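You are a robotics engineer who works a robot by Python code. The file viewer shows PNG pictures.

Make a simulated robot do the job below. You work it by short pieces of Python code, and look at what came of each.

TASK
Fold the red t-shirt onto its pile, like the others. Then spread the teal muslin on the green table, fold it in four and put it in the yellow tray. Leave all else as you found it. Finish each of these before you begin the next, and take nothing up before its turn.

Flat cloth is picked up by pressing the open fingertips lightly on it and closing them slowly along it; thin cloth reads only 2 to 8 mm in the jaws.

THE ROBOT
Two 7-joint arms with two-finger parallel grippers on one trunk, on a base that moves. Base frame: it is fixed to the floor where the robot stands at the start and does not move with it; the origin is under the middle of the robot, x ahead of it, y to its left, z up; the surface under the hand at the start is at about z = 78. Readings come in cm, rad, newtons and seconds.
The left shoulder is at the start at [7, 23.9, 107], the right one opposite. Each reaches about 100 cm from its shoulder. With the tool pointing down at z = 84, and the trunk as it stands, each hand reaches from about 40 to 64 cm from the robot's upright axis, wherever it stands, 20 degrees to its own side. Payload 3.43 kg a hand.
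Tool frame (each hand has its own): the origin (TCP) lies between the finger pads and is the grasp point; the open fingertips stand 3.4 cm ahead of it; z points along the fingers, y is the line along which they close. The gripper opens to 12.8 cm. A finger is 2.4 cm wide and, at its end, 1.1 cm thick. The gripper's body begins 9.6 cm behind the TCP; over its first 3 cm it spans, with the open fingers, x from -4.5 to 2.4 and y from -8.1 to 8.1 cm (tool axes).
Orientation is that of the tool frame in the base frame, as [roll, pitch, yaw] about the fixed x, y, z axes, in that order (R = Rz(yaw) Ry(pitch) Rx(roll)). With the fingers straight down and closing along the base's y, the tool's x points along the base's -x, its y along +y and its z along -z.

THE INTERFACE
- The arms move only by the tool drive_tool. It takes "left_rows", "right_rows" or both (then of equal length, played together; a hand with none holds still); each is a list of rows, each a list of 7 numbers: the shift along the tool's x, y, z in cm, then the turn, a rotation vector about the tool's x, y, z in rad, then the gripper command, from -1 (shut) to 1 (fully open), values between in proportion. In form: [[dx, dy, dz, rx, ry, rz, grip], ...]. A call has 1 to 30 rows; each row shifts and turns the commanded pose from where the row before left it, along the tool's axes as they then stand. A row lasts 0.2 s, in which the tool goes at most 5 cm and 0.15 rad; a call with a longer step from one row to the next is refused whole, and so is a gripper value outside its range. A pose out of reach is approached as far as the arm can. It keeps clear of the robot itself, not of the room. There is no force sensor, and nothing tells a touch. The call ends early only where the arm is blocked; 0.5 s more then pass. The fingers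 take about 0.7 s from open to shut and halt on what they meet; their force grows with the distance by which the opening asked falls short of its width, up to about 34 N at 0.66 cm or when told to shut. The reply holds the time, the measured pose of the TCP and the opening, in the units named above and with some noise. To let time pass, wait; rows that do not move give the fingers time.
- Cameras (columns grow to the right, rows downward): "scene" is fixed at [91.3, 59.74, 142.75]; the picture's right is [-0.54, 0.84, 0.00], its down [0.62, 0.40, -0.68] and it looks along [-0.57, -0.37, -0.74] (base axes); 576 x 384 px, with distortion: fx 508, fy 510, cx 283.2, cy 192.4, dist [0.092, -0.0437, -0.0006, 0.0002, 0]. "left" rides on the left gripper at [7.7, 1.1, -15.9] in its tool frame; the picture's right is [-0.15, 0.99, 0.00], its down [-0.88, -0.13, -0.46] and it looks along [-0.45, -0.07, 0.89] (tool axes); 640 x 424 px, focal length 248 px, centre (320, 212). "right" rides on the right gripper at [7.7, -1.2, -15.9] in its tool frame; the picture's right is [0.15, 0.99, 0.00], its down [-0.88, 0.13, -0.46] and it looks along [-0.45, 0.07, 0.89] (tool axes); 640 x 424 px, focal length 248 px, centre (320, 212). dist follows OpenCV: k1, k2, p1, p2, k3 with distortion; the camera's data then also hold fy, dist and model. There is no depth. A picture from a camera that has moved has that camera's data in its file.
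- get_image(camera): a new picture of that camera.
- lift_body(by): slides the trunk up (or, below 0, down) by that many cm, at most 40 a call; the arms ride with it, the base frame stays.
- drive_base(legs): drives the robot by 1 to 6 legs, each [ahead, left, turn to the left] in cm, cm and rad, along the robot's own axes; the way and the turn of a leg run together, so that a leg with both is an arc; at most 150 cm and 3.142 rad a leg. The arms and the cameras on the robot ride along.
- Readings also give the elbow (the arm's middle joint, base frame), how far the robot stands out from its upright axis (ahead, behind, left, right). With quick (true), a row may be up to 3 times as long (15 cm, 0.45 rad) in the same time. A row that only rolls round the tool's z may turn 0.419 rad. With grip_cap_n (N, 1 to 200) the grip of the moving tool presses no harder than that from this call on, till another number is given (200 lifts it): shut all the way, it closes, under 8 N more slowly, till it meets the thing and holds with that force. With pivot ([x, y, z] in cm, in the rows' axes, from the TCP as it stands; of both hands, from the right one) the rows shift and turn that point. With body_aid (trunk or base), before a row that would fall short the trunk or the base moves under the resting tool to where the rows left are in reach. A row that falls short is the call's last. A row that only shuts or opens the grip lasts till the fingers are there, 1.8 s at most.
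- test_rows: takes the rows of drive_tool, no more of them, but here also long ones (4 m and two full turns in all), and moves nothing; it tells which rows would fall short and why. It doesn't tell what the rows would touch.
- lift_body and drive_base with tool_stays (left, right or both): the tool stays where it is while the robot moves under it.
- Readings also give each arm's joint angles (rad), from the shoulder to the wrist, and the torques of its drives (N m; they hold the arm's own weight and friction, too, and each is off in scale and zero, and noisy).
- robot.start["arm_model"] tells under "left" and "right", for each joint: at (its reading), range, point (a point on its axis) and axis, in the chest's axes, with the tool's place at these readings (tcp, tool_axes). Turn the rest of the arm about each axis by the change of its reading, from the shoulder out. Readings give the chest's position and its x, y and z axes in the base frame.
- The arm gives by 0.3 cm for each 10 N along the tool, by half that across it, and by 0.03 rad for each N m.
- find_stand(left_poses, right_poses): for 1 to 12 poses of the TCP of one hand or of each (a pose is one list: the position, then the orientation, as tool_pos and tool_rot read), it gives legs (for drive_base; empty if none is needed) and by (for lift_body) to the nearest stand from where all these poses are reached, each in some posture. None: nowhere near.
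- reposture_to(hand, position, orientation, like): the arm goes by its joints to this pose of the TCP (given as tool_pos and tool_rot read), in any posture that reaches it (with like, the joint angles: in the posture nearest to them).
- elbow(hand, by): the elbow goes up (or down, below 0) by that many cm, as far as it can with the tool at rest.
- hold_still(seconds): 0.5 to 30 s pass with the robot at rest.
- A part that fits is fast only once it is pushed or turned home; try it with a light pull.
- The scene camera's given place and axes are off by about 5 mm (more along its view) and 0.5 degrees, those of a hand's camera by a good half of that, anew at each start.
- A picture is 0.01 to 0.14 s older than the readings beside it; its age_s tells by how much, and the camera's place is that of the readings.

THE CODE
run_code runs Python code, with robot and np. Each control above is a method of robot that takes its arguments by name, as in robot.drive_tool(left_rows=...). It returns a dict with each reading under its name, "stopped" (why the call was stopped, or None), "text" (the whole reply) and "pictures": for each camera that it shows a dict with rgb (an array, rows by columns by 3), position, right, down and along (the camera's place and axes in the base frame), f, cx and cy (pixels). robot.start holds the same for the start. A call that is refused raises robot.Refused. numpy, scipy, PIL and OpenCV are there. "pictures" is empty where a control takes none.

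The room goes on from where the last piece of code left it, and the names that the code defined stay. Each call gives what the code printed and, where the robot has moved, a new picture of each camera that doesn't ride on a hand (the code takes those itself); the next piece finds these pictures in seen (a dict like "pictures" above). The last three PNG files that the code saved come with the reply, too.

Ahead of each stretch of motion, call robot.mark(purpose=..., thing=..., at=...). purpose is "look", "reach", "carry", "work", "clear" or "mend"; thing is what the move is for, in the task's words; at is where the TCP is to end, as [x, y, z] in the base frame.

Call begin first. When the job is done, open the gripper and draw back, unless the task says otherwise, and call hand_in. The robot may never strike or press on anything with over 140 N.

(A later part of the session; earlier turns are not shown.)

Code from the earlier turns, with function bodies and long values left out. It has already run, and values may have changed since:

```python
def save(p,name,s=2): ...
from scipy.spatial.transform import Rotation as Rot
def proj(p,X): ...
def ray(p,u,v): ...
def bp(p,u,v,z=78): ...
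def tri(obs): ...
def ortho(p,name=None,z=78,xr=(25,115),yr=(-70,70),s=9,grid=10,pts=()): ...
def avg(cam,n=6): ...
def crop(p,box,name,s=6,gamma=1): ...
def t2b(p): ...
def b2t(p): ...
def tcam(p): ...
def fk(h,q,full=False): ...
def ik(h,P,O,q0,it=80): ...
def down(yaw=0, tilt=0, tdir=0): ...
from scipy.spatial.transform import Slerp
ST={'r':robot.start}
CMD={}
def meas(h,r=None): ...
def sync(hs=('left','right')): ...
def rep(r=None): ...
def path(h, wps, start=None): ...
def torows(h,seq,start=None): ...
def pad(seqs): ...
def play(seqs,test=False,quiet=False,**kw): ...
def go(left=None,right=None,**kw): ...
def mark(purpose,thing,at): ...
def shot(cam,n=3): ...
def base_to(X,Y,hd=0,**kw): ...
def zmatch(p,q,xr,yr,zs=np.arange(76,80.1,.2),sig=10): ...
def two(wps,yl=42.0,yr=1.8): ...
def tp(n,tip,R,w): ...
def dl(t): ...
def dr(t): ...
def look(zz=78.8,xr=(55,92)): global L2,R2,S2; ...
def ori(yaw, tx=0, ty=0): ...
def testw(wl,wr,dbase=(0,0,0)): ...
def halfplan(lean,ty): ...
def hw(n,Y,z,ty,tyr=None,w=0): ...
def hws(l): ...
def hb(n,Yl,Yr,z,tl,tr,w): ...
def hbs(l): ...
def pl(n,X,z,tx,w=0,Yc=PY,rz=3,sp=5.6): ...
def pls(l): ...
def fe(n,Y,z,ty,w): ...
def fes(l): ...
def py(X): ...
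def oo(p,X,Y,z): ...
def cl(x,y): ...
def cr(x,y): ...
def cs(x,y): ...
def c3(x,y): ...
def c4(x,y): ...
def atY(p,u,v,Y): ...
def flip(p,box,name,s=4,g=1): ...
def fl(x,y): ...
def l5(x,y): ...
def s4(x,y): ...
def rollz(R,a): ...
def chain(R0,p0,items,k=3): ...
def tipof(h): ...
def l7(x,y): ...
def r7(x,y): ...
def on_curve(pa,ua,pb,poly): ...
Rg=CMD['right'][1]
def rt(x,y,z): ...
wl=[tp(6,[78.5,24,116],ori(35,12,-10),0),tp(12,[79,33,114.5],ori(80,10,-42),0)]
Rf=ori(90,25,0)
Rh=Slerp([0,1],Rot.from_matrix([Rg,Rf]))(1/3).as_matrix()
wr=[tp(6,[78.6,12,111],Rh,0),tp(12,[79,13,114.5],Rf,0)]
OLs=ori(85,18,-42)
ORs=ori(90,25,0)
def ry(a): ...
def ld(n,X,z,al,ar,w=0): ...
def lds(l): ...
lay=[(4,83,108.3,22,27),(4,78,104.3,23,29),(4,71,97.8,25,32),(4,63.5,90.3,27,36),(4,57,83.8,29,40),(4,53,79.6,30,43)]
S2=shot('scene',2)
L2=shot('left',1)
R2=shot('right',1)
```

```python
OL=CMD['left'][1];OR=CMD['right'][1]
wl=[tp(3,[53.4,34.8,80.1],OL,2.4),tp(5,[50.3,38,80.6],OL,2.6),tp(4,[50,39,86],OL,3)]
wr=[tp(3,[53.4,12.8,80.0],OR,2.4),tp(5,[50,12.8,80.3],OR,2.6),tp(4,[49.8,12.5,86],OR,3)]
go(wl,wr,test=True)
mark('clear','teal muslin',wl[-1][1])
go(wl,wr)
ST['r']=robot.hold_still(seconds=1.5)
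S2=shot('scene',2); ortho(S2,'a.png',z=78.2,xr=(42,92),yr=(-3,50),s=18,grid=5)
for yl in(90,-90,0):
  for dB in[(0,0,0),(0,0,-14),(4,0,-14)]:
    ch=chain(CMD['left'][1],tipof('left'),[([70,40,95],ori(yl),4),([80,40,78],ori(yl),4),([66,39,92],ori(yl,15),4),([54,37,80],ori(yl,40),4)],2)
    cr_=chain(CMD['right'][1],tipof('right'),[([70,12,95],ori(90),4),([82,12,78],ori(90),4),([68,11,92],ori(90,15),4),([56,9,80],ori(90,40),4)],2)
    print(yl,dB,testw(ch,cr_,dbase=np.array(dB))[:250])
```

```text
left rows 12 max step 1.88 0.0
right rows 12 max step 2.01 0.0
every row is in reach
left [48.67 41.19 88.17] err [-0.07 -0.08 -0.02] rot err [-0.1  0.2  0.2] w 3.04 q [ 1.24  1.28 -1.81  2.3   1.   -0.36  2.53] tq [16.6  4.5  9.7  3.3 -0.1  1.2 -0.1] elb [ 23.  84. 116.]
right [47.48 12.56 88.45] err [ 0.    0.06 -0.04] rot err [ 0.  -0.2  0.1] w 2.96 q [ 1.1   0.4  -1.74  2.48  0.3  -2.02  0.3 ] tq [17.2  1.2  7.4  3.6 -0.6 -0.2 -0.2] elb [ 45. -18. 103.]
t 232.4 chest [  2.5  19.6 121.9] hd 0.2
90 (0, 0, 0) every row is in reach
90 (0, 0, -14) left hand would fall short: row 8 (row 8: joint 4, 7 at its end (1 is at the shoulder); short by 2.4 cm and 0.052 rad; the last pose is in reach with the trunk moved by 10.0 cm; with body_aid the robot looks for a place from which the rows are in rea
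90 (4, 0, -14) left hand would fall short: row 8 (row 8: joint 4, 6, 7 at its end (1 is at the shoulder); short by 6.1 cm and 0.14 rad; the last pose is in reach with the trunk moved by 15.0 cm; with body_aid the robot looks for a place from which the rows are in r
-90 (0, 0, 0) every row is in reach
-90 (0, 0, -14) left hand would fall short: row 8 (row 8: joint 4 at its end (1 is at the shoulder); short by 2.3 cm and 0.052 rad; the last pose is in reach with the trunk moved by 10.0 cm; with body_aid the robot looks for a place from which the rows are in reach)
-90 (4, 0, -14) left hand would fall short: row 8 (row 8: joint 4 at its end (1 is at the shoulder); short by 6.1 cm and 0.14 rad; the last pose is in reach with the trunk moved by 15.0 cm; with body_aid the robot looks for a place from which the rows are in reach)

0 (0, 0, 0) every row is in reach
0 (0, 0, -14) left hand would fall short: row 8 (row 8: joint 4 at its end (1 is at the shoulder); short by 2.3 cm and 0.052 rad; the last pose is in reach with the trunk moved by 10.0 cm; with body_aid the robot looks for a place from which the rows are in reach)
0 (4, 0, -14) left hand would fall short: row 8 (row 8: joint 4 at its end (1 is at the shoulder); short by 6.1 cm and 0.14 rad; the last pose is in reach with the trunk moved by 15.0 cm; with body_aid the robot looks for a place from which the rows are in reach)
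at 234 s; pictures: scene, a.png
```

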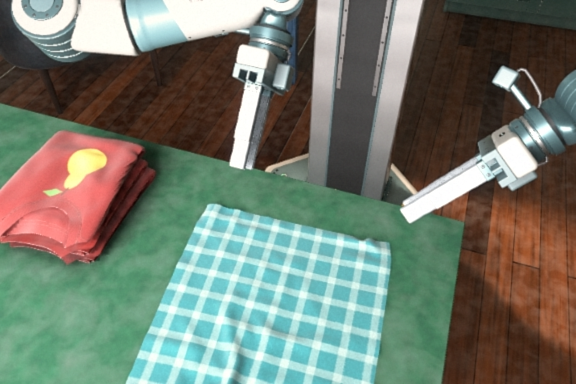

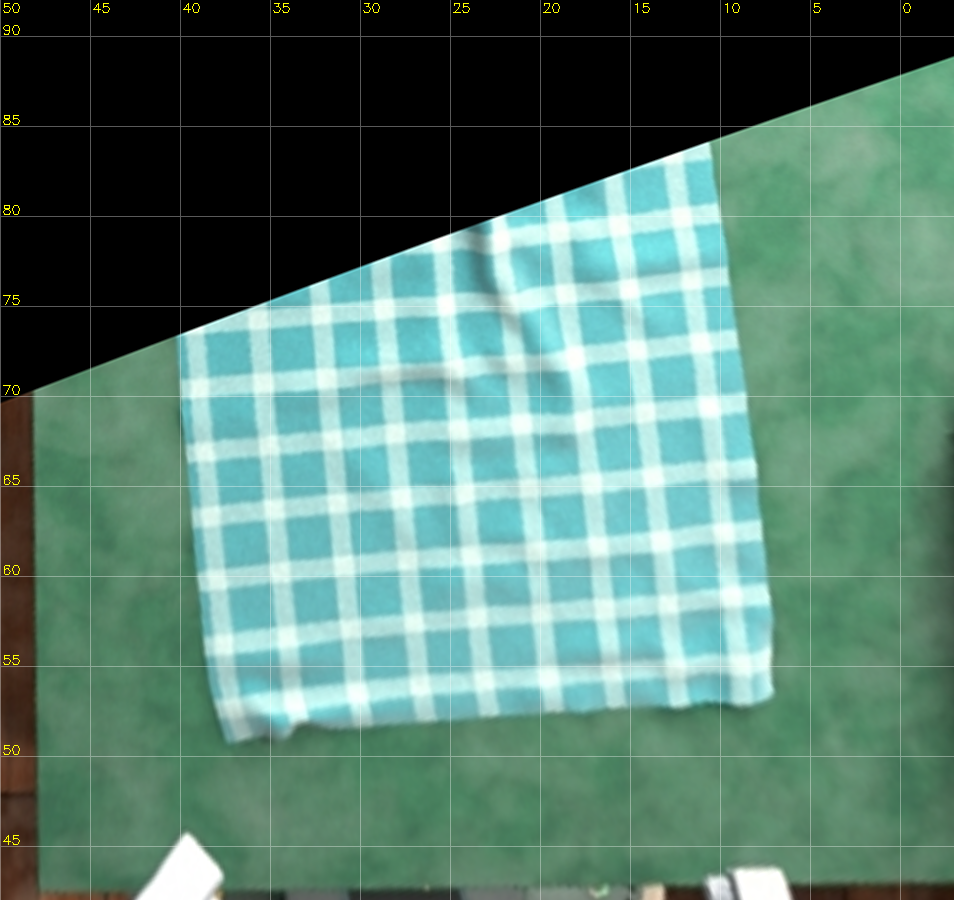

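```python
OF=ori(95.5)
wl=[tp(7,[63,39.5,92],ori(92,15,-20),4),tp(8,[77.5,39.5,89],OF,4)]
wr=[tp(7,[64,12.5,92],ori(92,22),4),tp(8,[80,12.3,89],OF,4)]
go(wl,wr,test=True)
mark('reach','teal muslin',[79.5,39.5,81.4])
go(wl,wr)
L2,R2=shot('left'),shot('right')
ortho(L2,'a.png',z=78.15,xr=(46,90),yr=(22,50),s=22,grid=2)
ortho(R2,'b.png',z=78.15,xr=(46,90),yr=(2,30),s=22,grid=2)
```

```text
left rows 15 max step 2.46 0.076
right rows 15 max step 2.66 0.053
every row is in reach
left [77.48 39.32 92.29] err [-0.02 -0.18 -0.11] rot err [-0.2  0.4 -0.2] w 4.0 q [ 1.59  0.42 -1.79  1.13  1.68 -1.39  2.36] tq [40.7 -0.3 10.5 -0.8  0.1 -0.   0. ] elb [ 49.  58. 122.]
right [80.03 12.36 92.43] err [0.03 0.06 0.03] rot err [ 0.1  0.2 -0. ] w 3.96 q [ 1.43  0.13 -1.4   0.85  1.37 -1.59 -0.97] tq [29.3 -0.2  8.2  1.3 -0.1  0.1 -0.2] elb [ 52.  -7. 116.]
t 237.5 chest [  2.8  19.5 121.9] hd 0.2
at 237 s; pictures: scene, a.png, b.png
```

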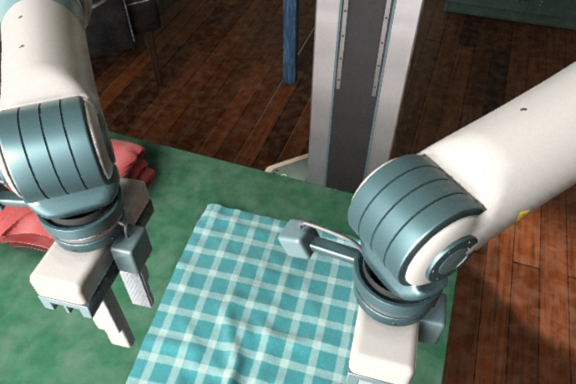

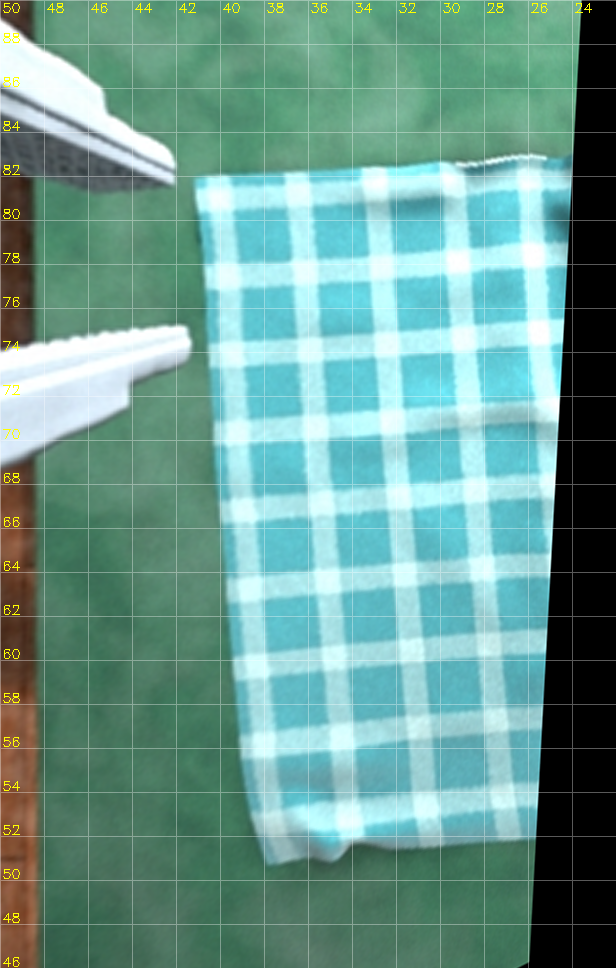

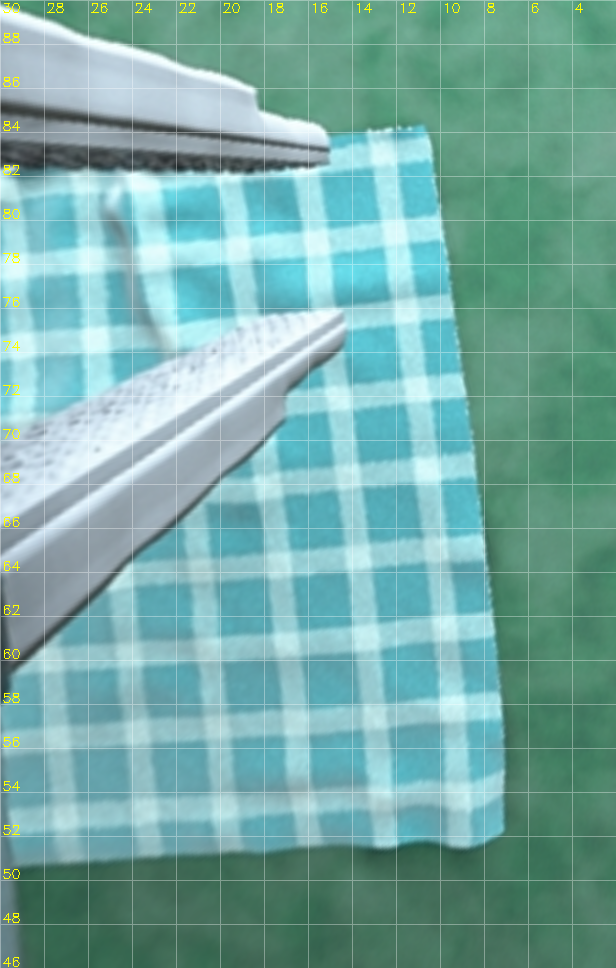

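```python
a_=np.array([.995,.1,0]); b_=np.array([-.085,.996,0]); Z=np.array([0,0,1.])
FL,FR,NL,NR=[np.array([*k,0]) for k in[(81.9,41.2),(84.2,10.6),(50.7,37.9),(52.4,7.1)]]
gl=FL-2.2*a_-1.6*b_; gr=FR-2.2*a_+1.6*b_
wl=[tp(5,gl+80.5*Z,OF,3.4),tp(3,gl+77.93*Z,OF,3.4)]; wr=[tp(5,gr+80.5*Z,OF,3.4),tp(3,gr+77.93*Z,OF,3.4)]
go(wl,wr,test=True)
go(wl,wr)
mark('work','teal muslin',gl-1.5*a_+81.4*Z)
go([tp(7,gl-1.5*a_+77.93*Z,OF,0),(2,None,None,0)],[tp(7,gr-1.5*a_+77.93*Z,OF,0),(2,None,None,0)])
L2,R2=shot('left',2),shot('right',2)
crop(L2,(220,100,420,270),'a.png',5,1.2);crop(R2,(220,100,420,270),'b.png',5,1.2)
```

```text
left rows 8 max step 2.25 0.0
right rows 8 max step 2.21 0.0
every row is in reach
left [79.82 39.16 81.51] err [-0.03 -0.22  0.18] rot err [ 0.  -0.1  0.2] w 3.36 q [ 1.43  0.31 -1.81  0.87  1.65 -1.26  2.23] tq [37.1 -0.3  7.4 -0.4 -0.2 -0.1 -0. ] elb [ 50.  53. 115.]
right [82.16 12.05 81.56] err [0.28 0.08 0.23] rot err [ 0.3  0.  -0. ] w 3.36 q [ 1.32 -0.04 -1.4   0.42  1.3  -1.4  -1.22] tq [27.5 -1.3  4.7  0.9 -0.  -0.1 -0.3] elb [ 51.   0. 112.]
t 239.4 chest [  2.6  19.5 122. ] hd 0.2
left [78.43 39.01 81.51] err [ 0.08 -0.23  0.18] rot err [-0.2  0.  -0.1] w 0.24 q [ 1.44  0.35 -1.81  0.96  1.63 -1.25  2.29] tq [34.5  0.5  6.4  0.4  0.4 -0.6  0. ] elb [ 50.  55. 116.]
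right [80.64 11.91 81.56] err [0.26 0.09 0.23] rot err [ 0.  -0.1  0.1] w 0.24 q [ 1.3   0.06 -1.4   0.64  1.28 -1.44 -1.09] tq [26.6 -1.   6.1  0.8  0.4 -0.2 -0.1] elb [ 51.  -4. 111.]
t 241.8 chest [  2.6  19.5 121.9] hd 0.2
at 242 s; pictures: scene, a.png, b.png
```

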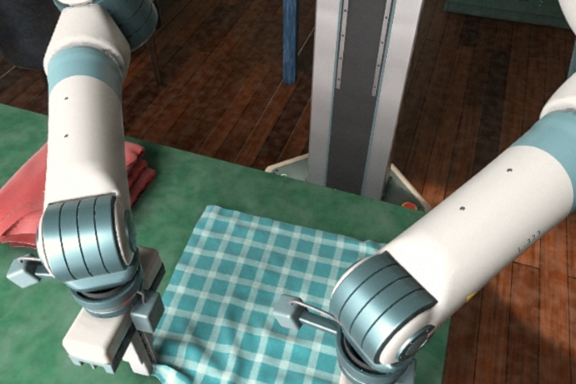

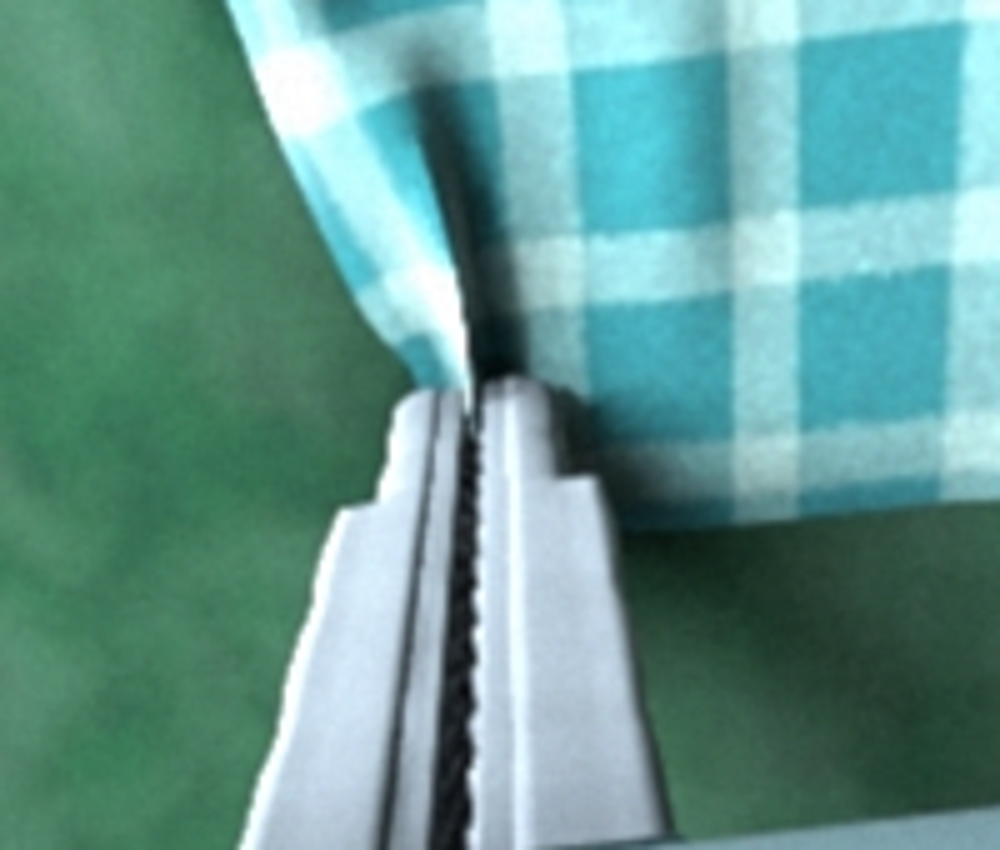

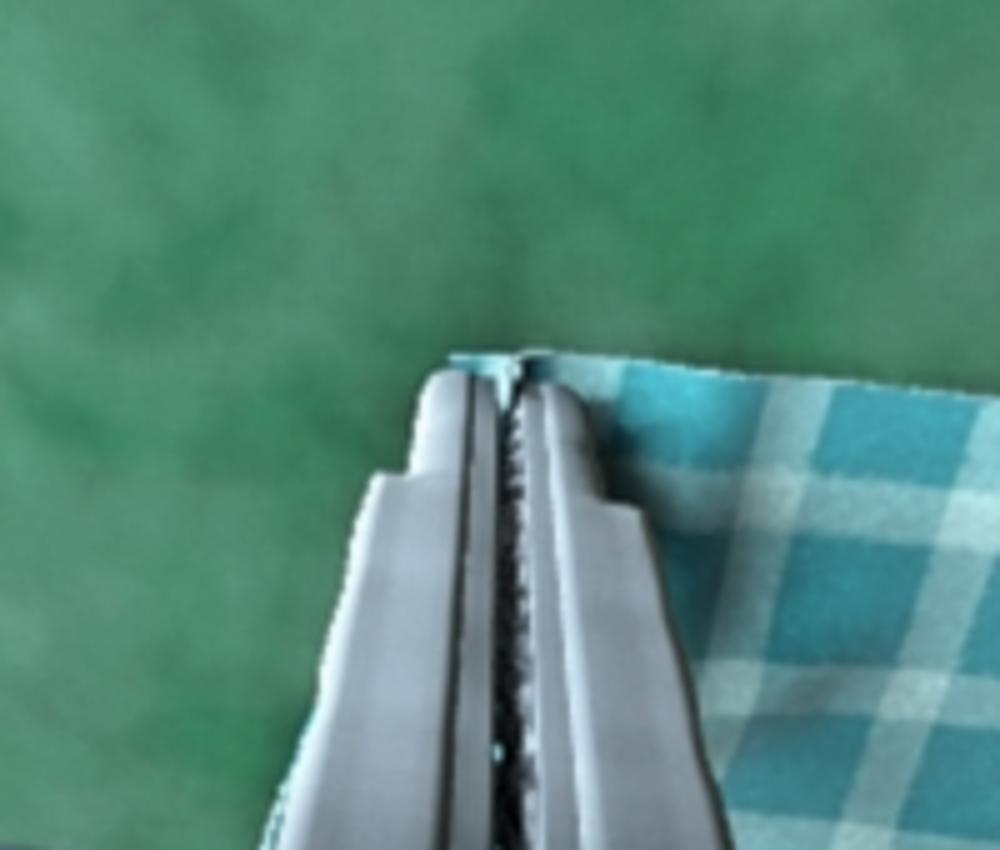

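```python
sl_,sr_=tipof('left')*[1,1,0],tipof('right')*[1,1,0]
el,er=NL+3.7*a_-1.5*b_,NR+3.7*a_+1.5*b_
def OT(t): return down(95.5,t,5.5)
def arc(l):
    return [tp(n,sl_+(el-sl_)*f+z*Z,OT(t),0) for n,f,z,t in l],[tp(n,sr_+(er-sr_)*f+z*Z,OT(t),0) for n,f,z,t in l]
A=[(3,.06,82,2),(4,.25,87,9),(4,.52,88.8,19),(4,.78,86.6,29),(3,.94,82.5,37),(3,1,79.4,42)]
go(*arc(A),test=True)
mark('work','teal muslin',arc(A)[0][-1][1])
go(*arc(A))
S2=shot('scene',2); ortho(S2,'a.png',z=78.4,xr=(44,76),yr=(2,45),s=26,grid=2)
L2,R2=shot('left',2),shot('right',2)
crop(L2,(120,40,480,290),'b.png',3,1.2);crop(R2,(120,40,480,290),'c.png',3,1.2)
```

```text
left rows 21 max step 2.23 0.047
right rows 21 max step 2.25 0.047
every row is in reach
left [52.2  36.48 81.87] err [-0.04 -0.08 -0.06] rot err [-0.   0.1 -0.2] w 0.24 q [ 0.54  0.65 -1.15  2.36  0.04 -1.75  2.88] tq [18.6  4.4  7.2  5.7 -1.1  0.3  0. ] elb [29. 67. 92.]
right [53.71  8.91 81.87] err [ 0.02  0.16 -0.06] rot err [ 0.2 -0.2 -0.1] w 0.24 q [ 1.04  0.61 -1.73  2.3   0.2  -1.6   0.09] tq [17.5  2.2  8.6  4.5 -0.7 -0.1 -0.2] elb [ 41. -26. 103.]
t 247.3 chest [  2.5  19.5 121.8] hd 0.2
at 247 s; pictures: scene, a.png, b.png, c.png
```

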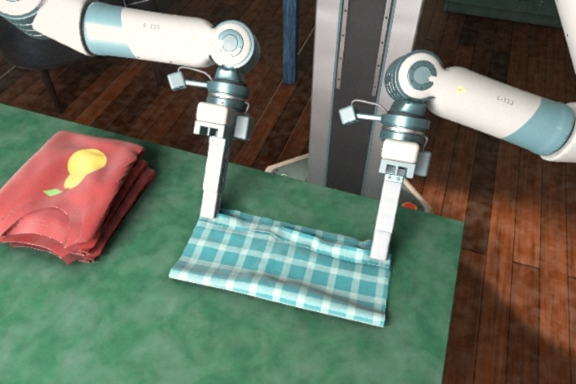

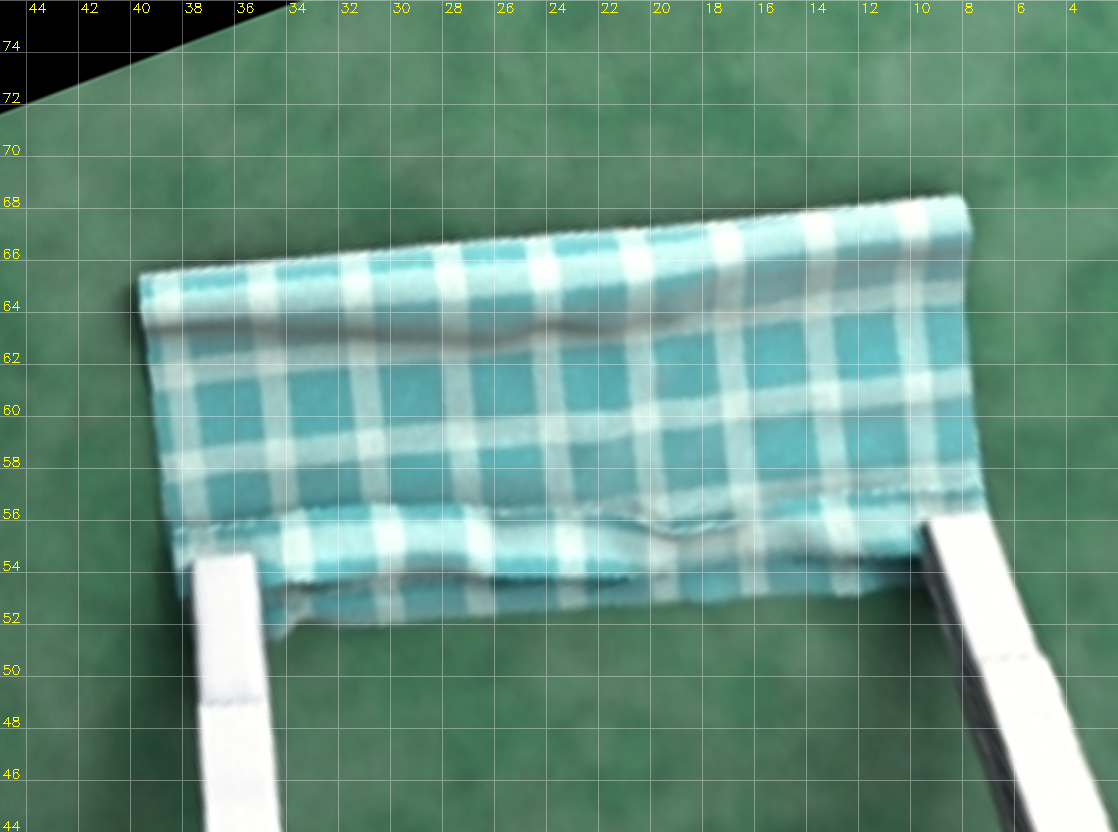

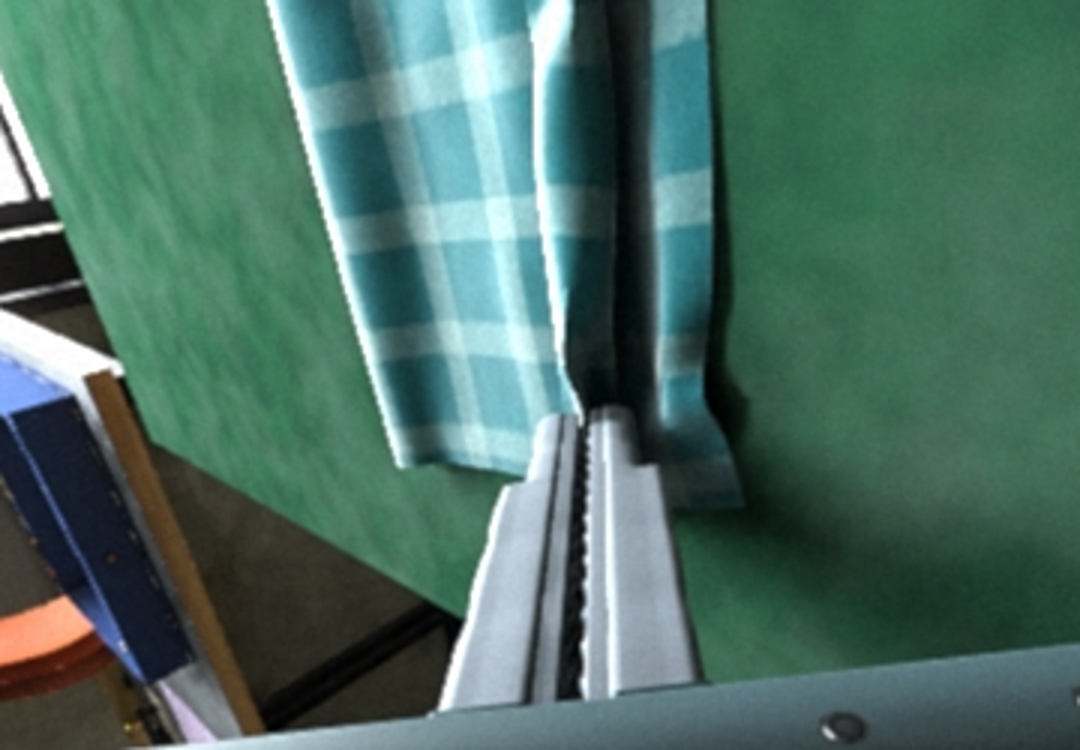

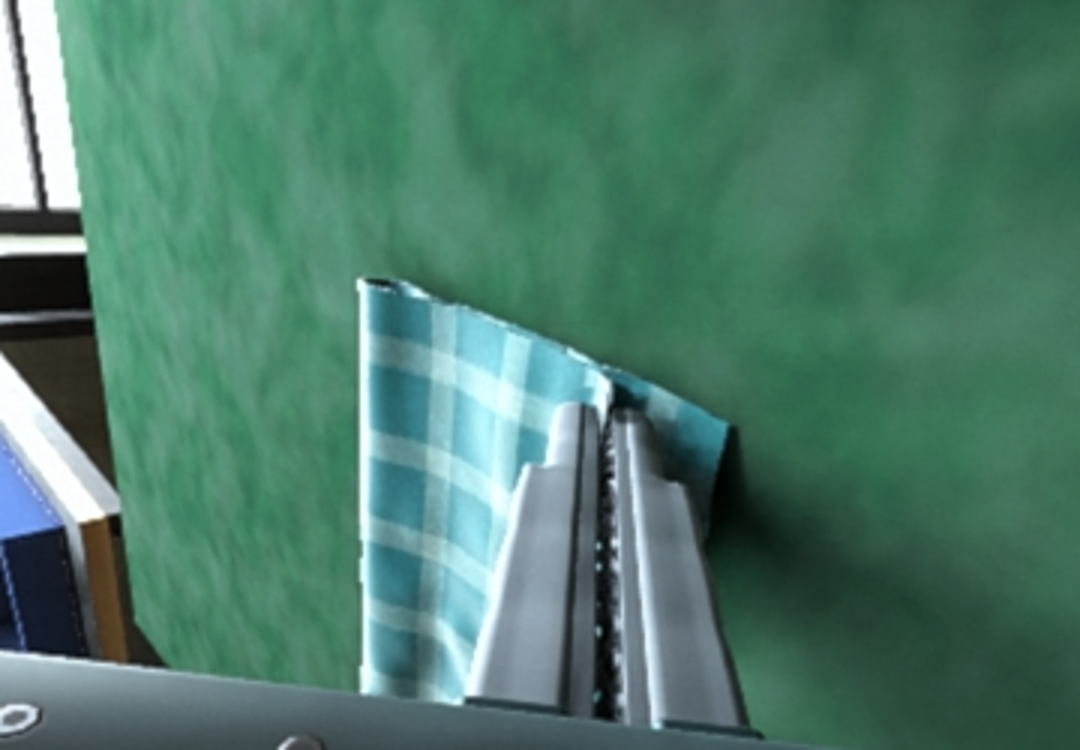

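```python
def rl(l): return [tp(n,el+d*a_+z*Z,OT(t),w) for n,d,z,t,w in l],[tp(n,er+d*a_+z*Z,OT(t),w) for n,d,z,t,w in l]
mark('clear','teal muslin',el-5.5*a_+88*Z)
B1_=[(4,0.2,79.7,24,3.6)]
go(*rl(B1_))
S2=shot('scene',1); ortho(S2,'a.png',z=78.4,xr=(44,76),yr=(2,45),s=26,grid=2)
L2,R2=shot('left',1),shot('right',1)
crop(L2,(200,60,440,260),'b.png',4,1.2);crop(R2,(200,90,440,290),'c.png',4,1.2)
```

```text
left [53.32 36.54 82.71] err [-0.01 -0.13 -0.1 ] rot err [-0.1 -0.1 -0.2] w 3.6 q [ 0.56  0.56 -0.88  2.26  0.46 -1.9   2.72] tq [21.2  3.6  7.7  4.8 -0.6  0.3 -0. ] elb [31. 64. 91.]
right [54.86  8.96 82.71] err [ 0.08  0.11 -0.1 ] rot err [ 0.1  0.  -0.3] w 3.56 q [ 1.15  0.59 -1.61  2.19  0.71 -1.53 -0.04] tq [19.8  2.3  9.2  2.5 -0.4  0.2 -0.3] elb [ 43. -26. 106.]
t 249.4 chest [  2.5  19.5 121.8] hd 0.2
at 249 s; pictures: scene, a.png, b.png, c.png
```

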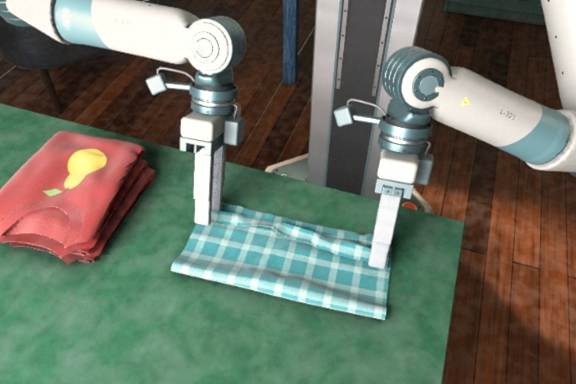

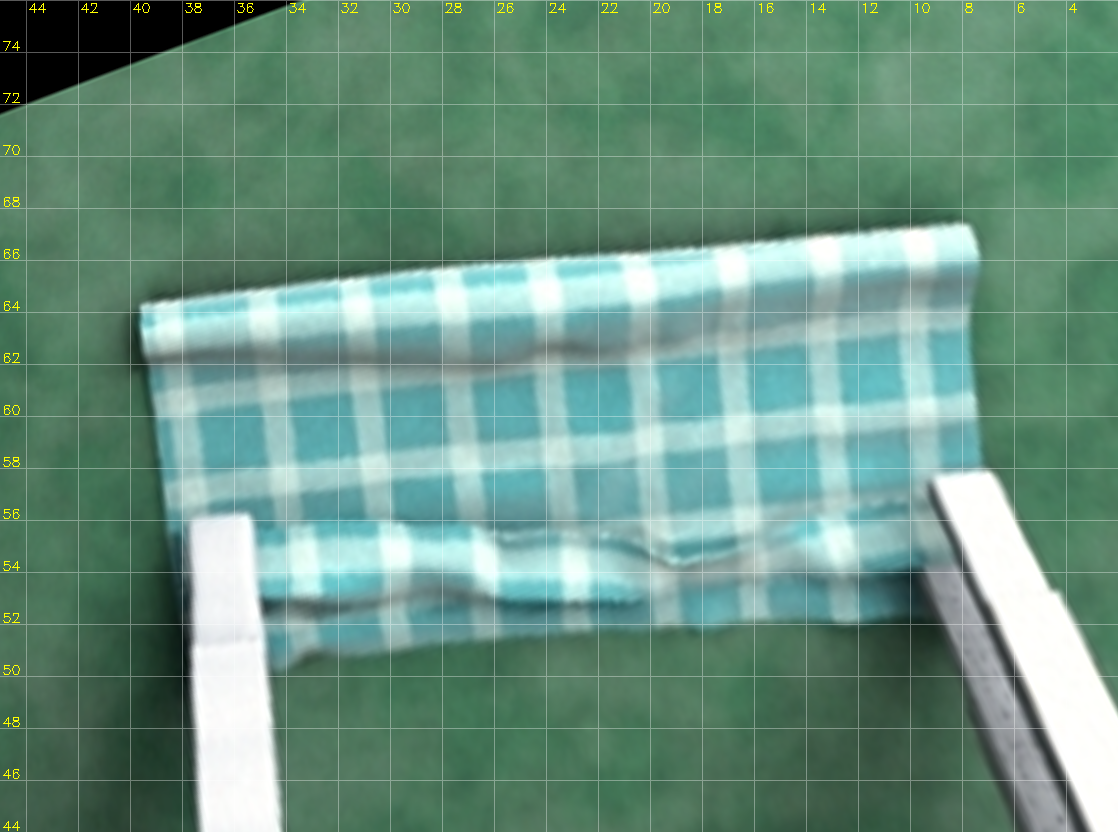

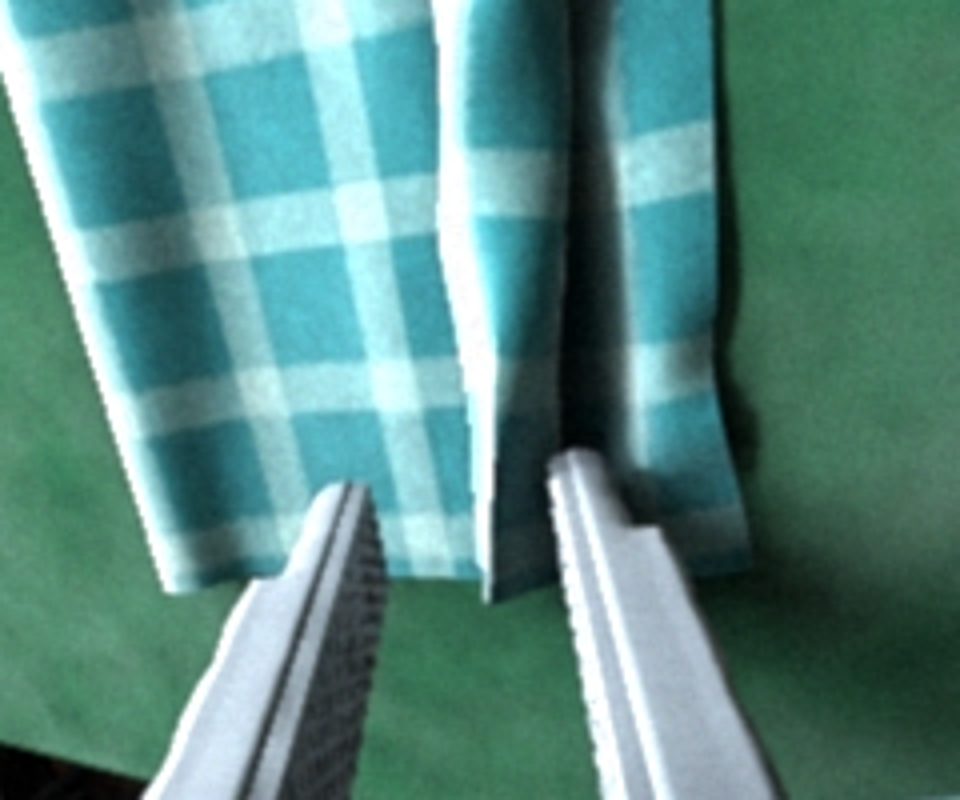

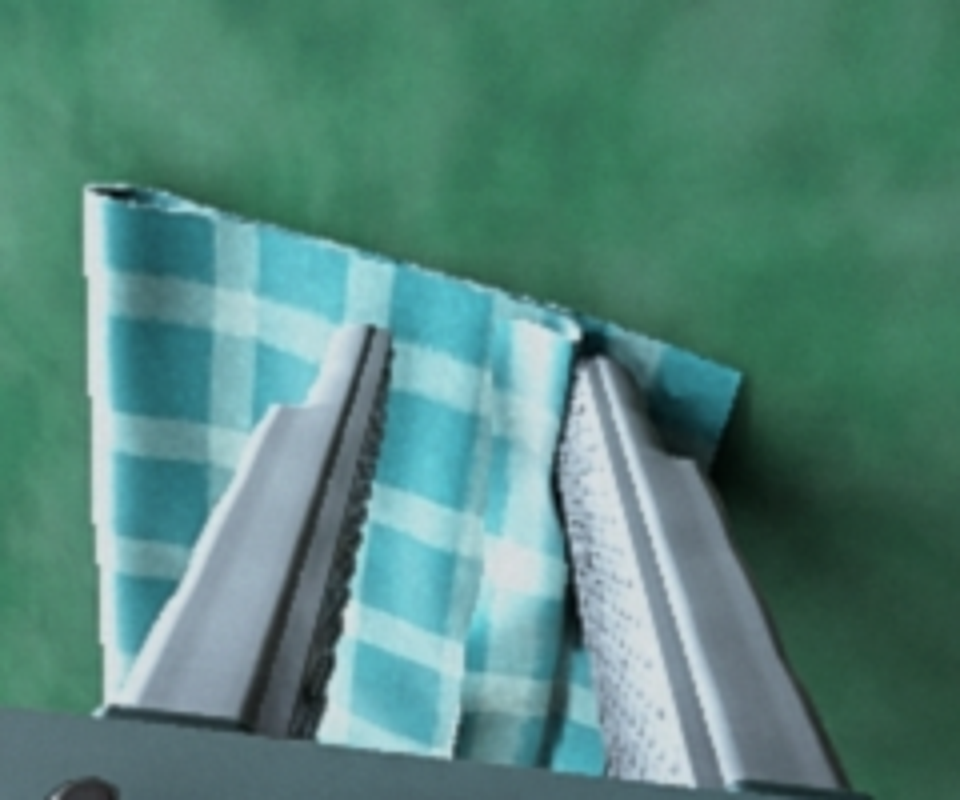

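```python
ortho(R2,'a.png',z=78.45,xr=(48,62),yr=(4,24),s=45,grid=1)
ortho(L2,'b.png',z=78.45,xr=(48,62),yr=(22,42),s=45,grid=1)
crop(S2,(190,190,400,280),'c.png',6,1.3)
```

```text
at 249 s; pictures: a.png, b.png, c.png
```

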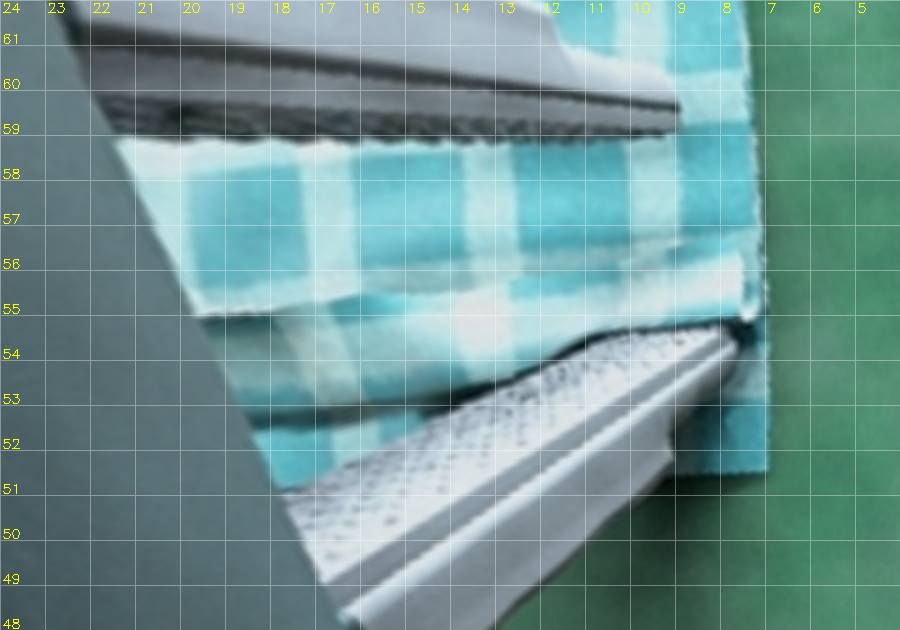

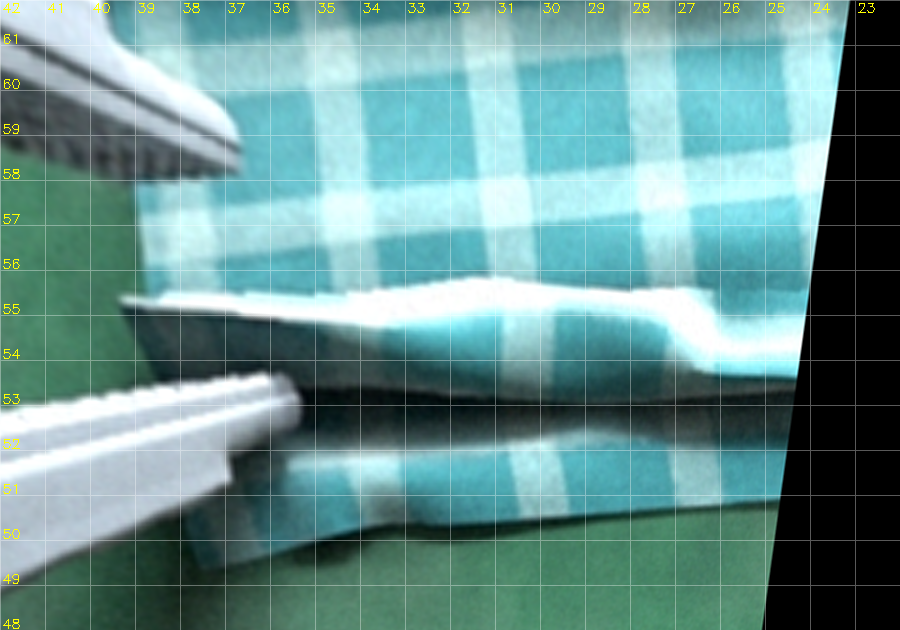

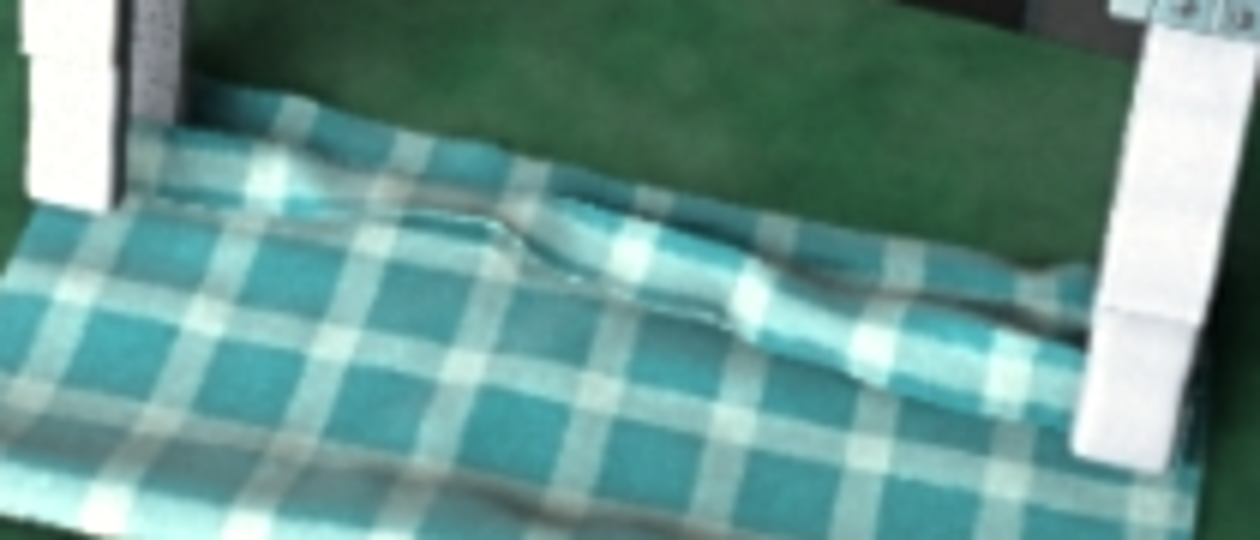

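```python
cl_=np.array([56.8,32.5,0]); cr_=np.array([57.3,12.3,0])
def st(l): return [tp(n,cl_+d*a_+z*Z,OT(t),w) for n,d,z,t,w in l],[tp(n,cr_+d*a_+z*Z,OT(t),w) for n,d,z,t,w in l]
u1=([tp(3,tipof('left')+[0,0,2.8],OT(18),3.6)],[tp(3,tipof('right')+[0,0,2.8],OT(18),3.6)])
s1=st([(5,0,81,0,1.2),(4,0,78.17,-3,1.2)])
s2=st([(3,-.8,78.18,-1.8,2.8),(7,-2.7,78.18,-.9,6.6),(3,-2.7,82,0,6.6)])
go(u1[0]+s1[0]+s2[0],u1[1]+s1[1]+s2[1],test=True)
mark('mend','teal muslin',cl_-2.7*a_+81.6*Z)
go(u1[0]+s1[0],u1[1]+s1[1])
go(*s2)
S2=shot('scene',1); ortho(S2,'a.png',z=78.4,xr=(44,76),yr=(2,45),s=26,grid=2)
L2,R2=shot('left',1),shot('right',1)
crop(L2,(200,40,440,280),'b.png',4,1.2);crop(R2,(200,60,440,290),'c.png',4,1.2)
```

```text
left rows 25 max step 1.73 0.063
right rows 25 max step 1.73 0.063
every row is in reach
left [56.95 32.39 81.66] err [-0.03 -0.13  0.09] rot err [ 0.1 -0.1 -0. ] w 1.2 q [ 0.85  0.46 -1.01  1.82  1.03 -1.89  2.76] tq [27.8  2.4  8.4  4.3  0.1 -0.3 -0.1] elb [40. 60. 97.]
right [57.5  12.42 81.66] err [0.02 0.1  0.09] rot err [ 0.3 -0.4 -0.1] w 1.16 q [ 1.21  0.43 -1.52  1.75  1.27 -1.54 -0.35] tq [22.1  1.2  9.1  2.   0.1  0.  -0.1] elb [ 47. -19. 108.]
t 252.2 chest [  2.5  19.5 121.8] hd 0.2
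left [54.08 32.13 85.37] err [-0.04 -0.1  -0.03] rot err [-0.1  0.2 -0. ] w 6.56 q [ 0.92  0.52 -1.08  1.99  1.1  -1.9   2.92] tq [28.6  1.7 10.4  3.8  0.1 -0.1 -0. ] elb [ 41.  62. 100.]
right [54.62 12.15 85.29] err [ 0.01  0.12 -0.11] rot err [ 0.1  0.  -0.2] w 6.56 q [ 1.25  0.47 -1.51  1.92  1.27 -1.58 -0.22] tq [22.8  0.2 10.5  1.5  0.   0.  -0.2] elb [ 47. -21. 110.]
t 255.7 chest [  2.6  19.5 121.8] hd 0.2
at 256 s; pictures: scene, a.png, b.png, c.png
```

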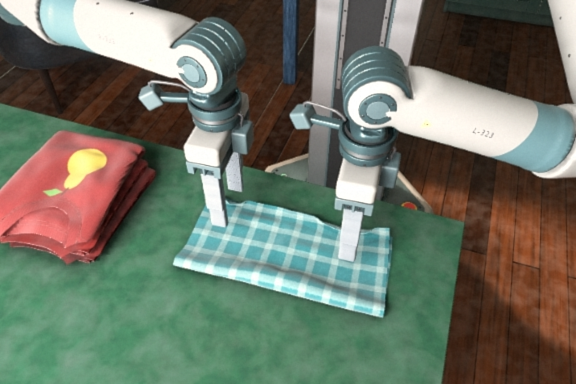

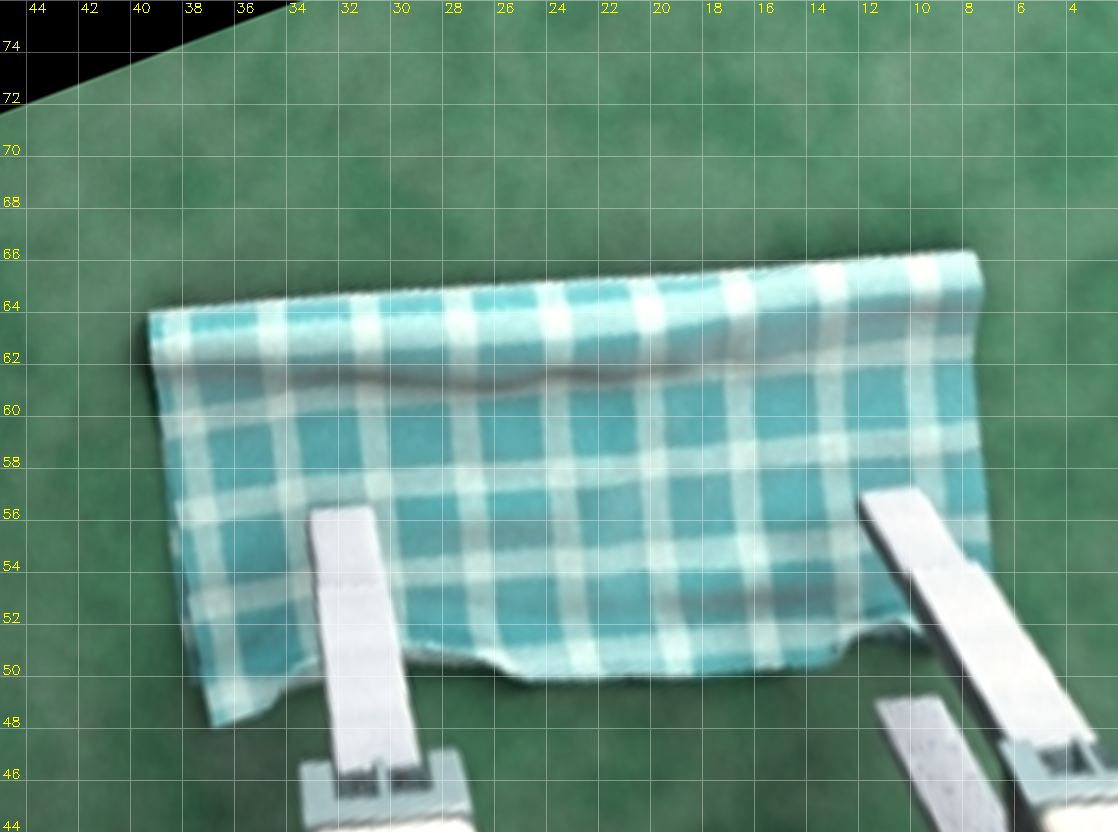

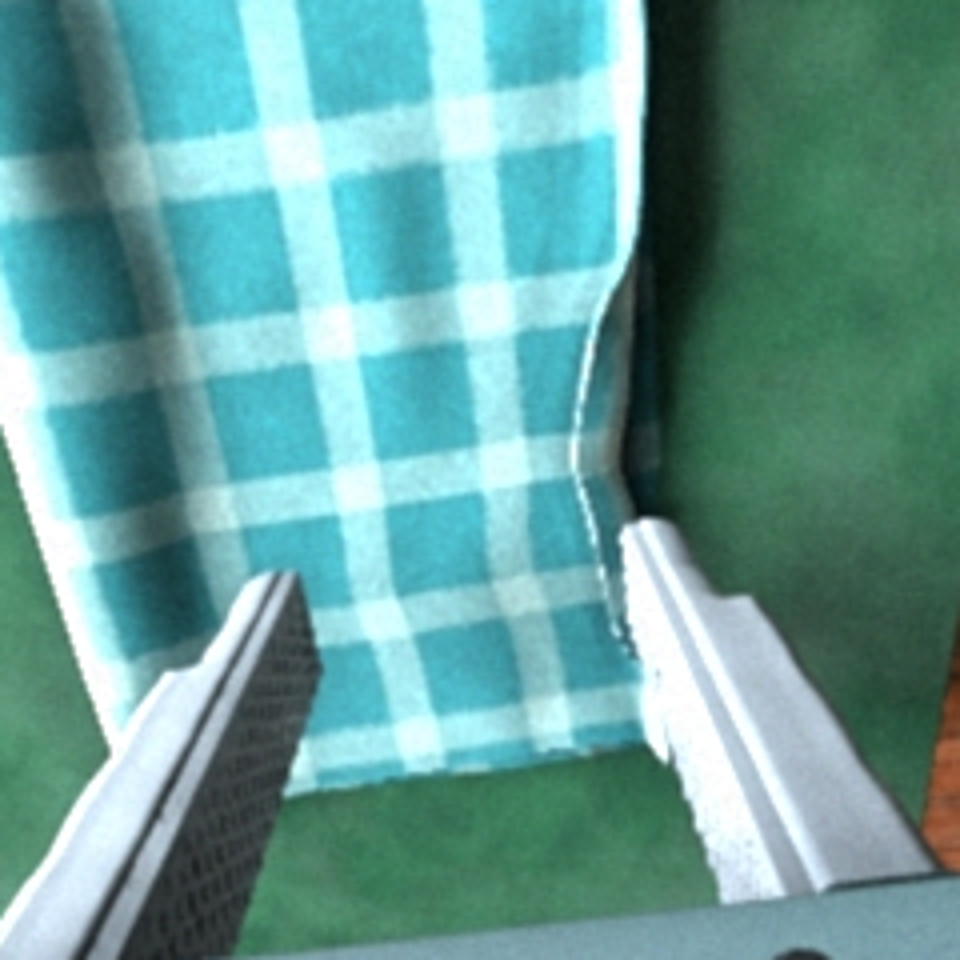

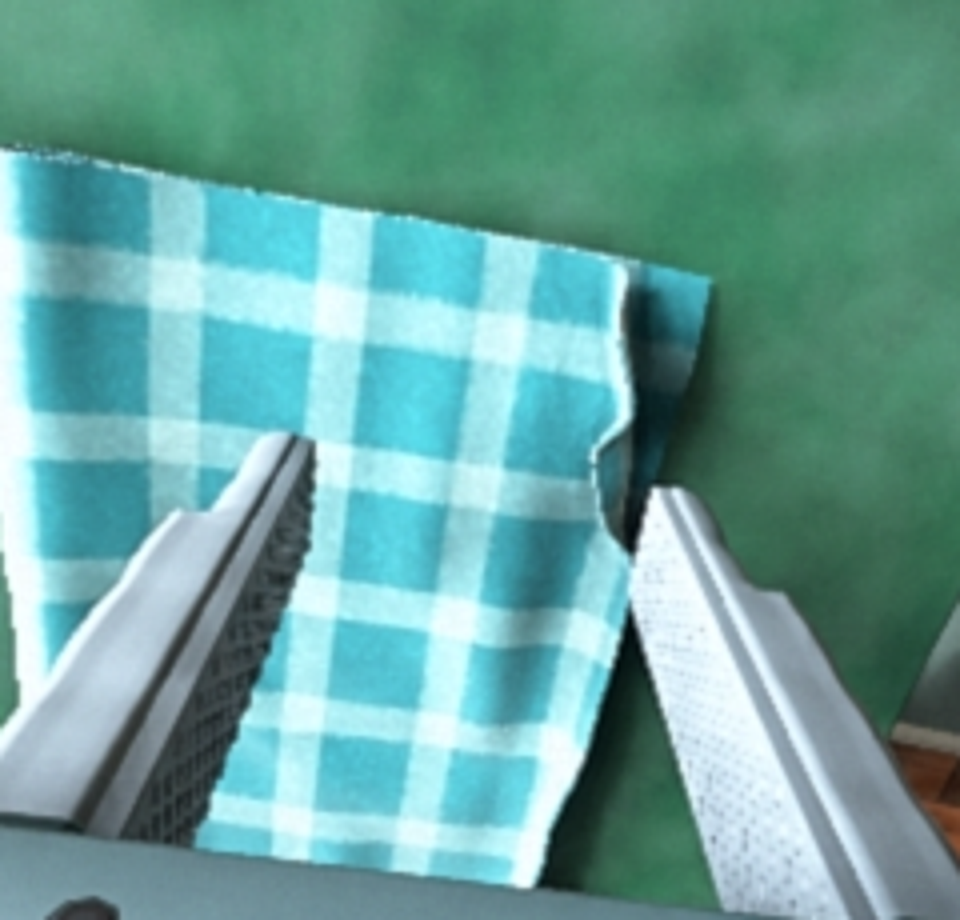

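```python
PSI=4.0; Qz=Rot.from_euler('z',np.radians(PSI)).as_matrix(); a2,b2=Qz[:,0],Qz[:,1]; LN=4.5
def On(ty): return Qz@ori(0,LN,ty)
def Of(ty): return Qz@ori(180,-LN,ty)
def pair(l,sp=5.05): return [tp(n,np.array([X,Y,z])-sp*a2,On(ty),w) for n,X,Y,z,ty,w in l],[tp(n,np.array([X,Y,z])+sp*a2,Of(ty),w) for n,X,Y,z,ty,w in l]
wl=[tp(7,[52,22,87],ori(50,2,1),5),tp(8,np.array([58.4,8.8,85])-5.05*a2,On(3),4)]
wr=[tp(7,[62,9,86],ori(138,-2,1),5),tp(8,np.array([58.4,8.8,85])+5.05*a2,Of(3),4)]
for ty in(10,20,30):
    f=pair([(5,58.4,8.8,78,3,4),(8,57.5,22,89,-8,0),(8,56.6,34.5,79.5,-ty,0),(8,56.6,37,79.5,0,0)])
    print(ty,testw(wl+f[0],wr+f[1])[:500])
```

```text
10 every row is in reach
20 every row is in reach
30 right hand would fall short: row 5, 6 (row 5: joint 2 at its end (1 is at the shoulder); short by 3.5 cm and 0.07 rad; the last pose is in reach with the trunk moved by -5.0 cm; with body_aid the robot looks for a place from which the rows are in reach)
at 256 s; pictures: scene
```

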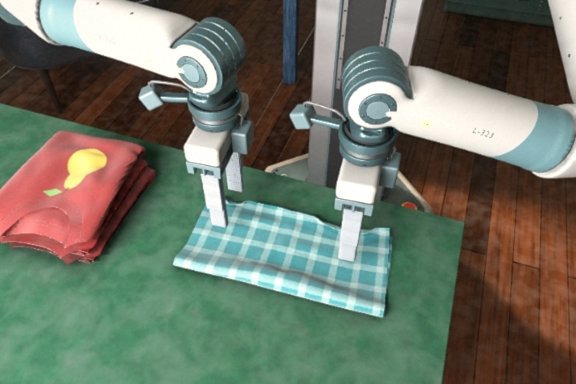

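```python
go(wl,wr,test=True)
mark('reach','teal muslin',[53.2,8.3,81.5])
go(wl,wr)
L2,R2,S2=shot('left'),shot('right'),shot('scene')
ortho(L2,'a.png',z=78.3,xr=(46,70),yr=(2,42),s=26,grid=2)
ortho(R2,'b.png',z=78.3,xr=(46,70),yr=(2,42),s=26,grid=2)
ortho(S2,'c.png',z=78.3,xr=(46,70),yr=(2,42),s=26,grid=2)
```

```text
left rows 15 max step 1.97 0.114
right rows 15 max step 1.82 0.106
every row is in reach
left [53.02  8.13 88.31] err [-0.09 -0.12 -0.07] rot err [ 0.1  0.2 -0.2] w 4.04 q [ 1.34  0.01 -1.57  1.68  1.27 -1.66  1.73] tq [33.  -1.6 12.2  2.5 -0.1 -0.2 -0. ] elb [ 51.  41. 112.]
right [63.65  9.1  88.38] err [-0.07  0.11 -0.  ] rot err [ 0.1  0.1 -0.1] w 4.08 q [ 1.36  0.47 -1.51  1.61  1.48 -1.53 -2.08] tq [26.1  0.7 10.6  1.   0.3 -0.  -0.1] elb [ 48. -21. 114.]
t 260.0 chest [  2.6  19.3 121.9] hd 0.2
at 260 s; pictures: scene, a.png, b.png, c.png
```

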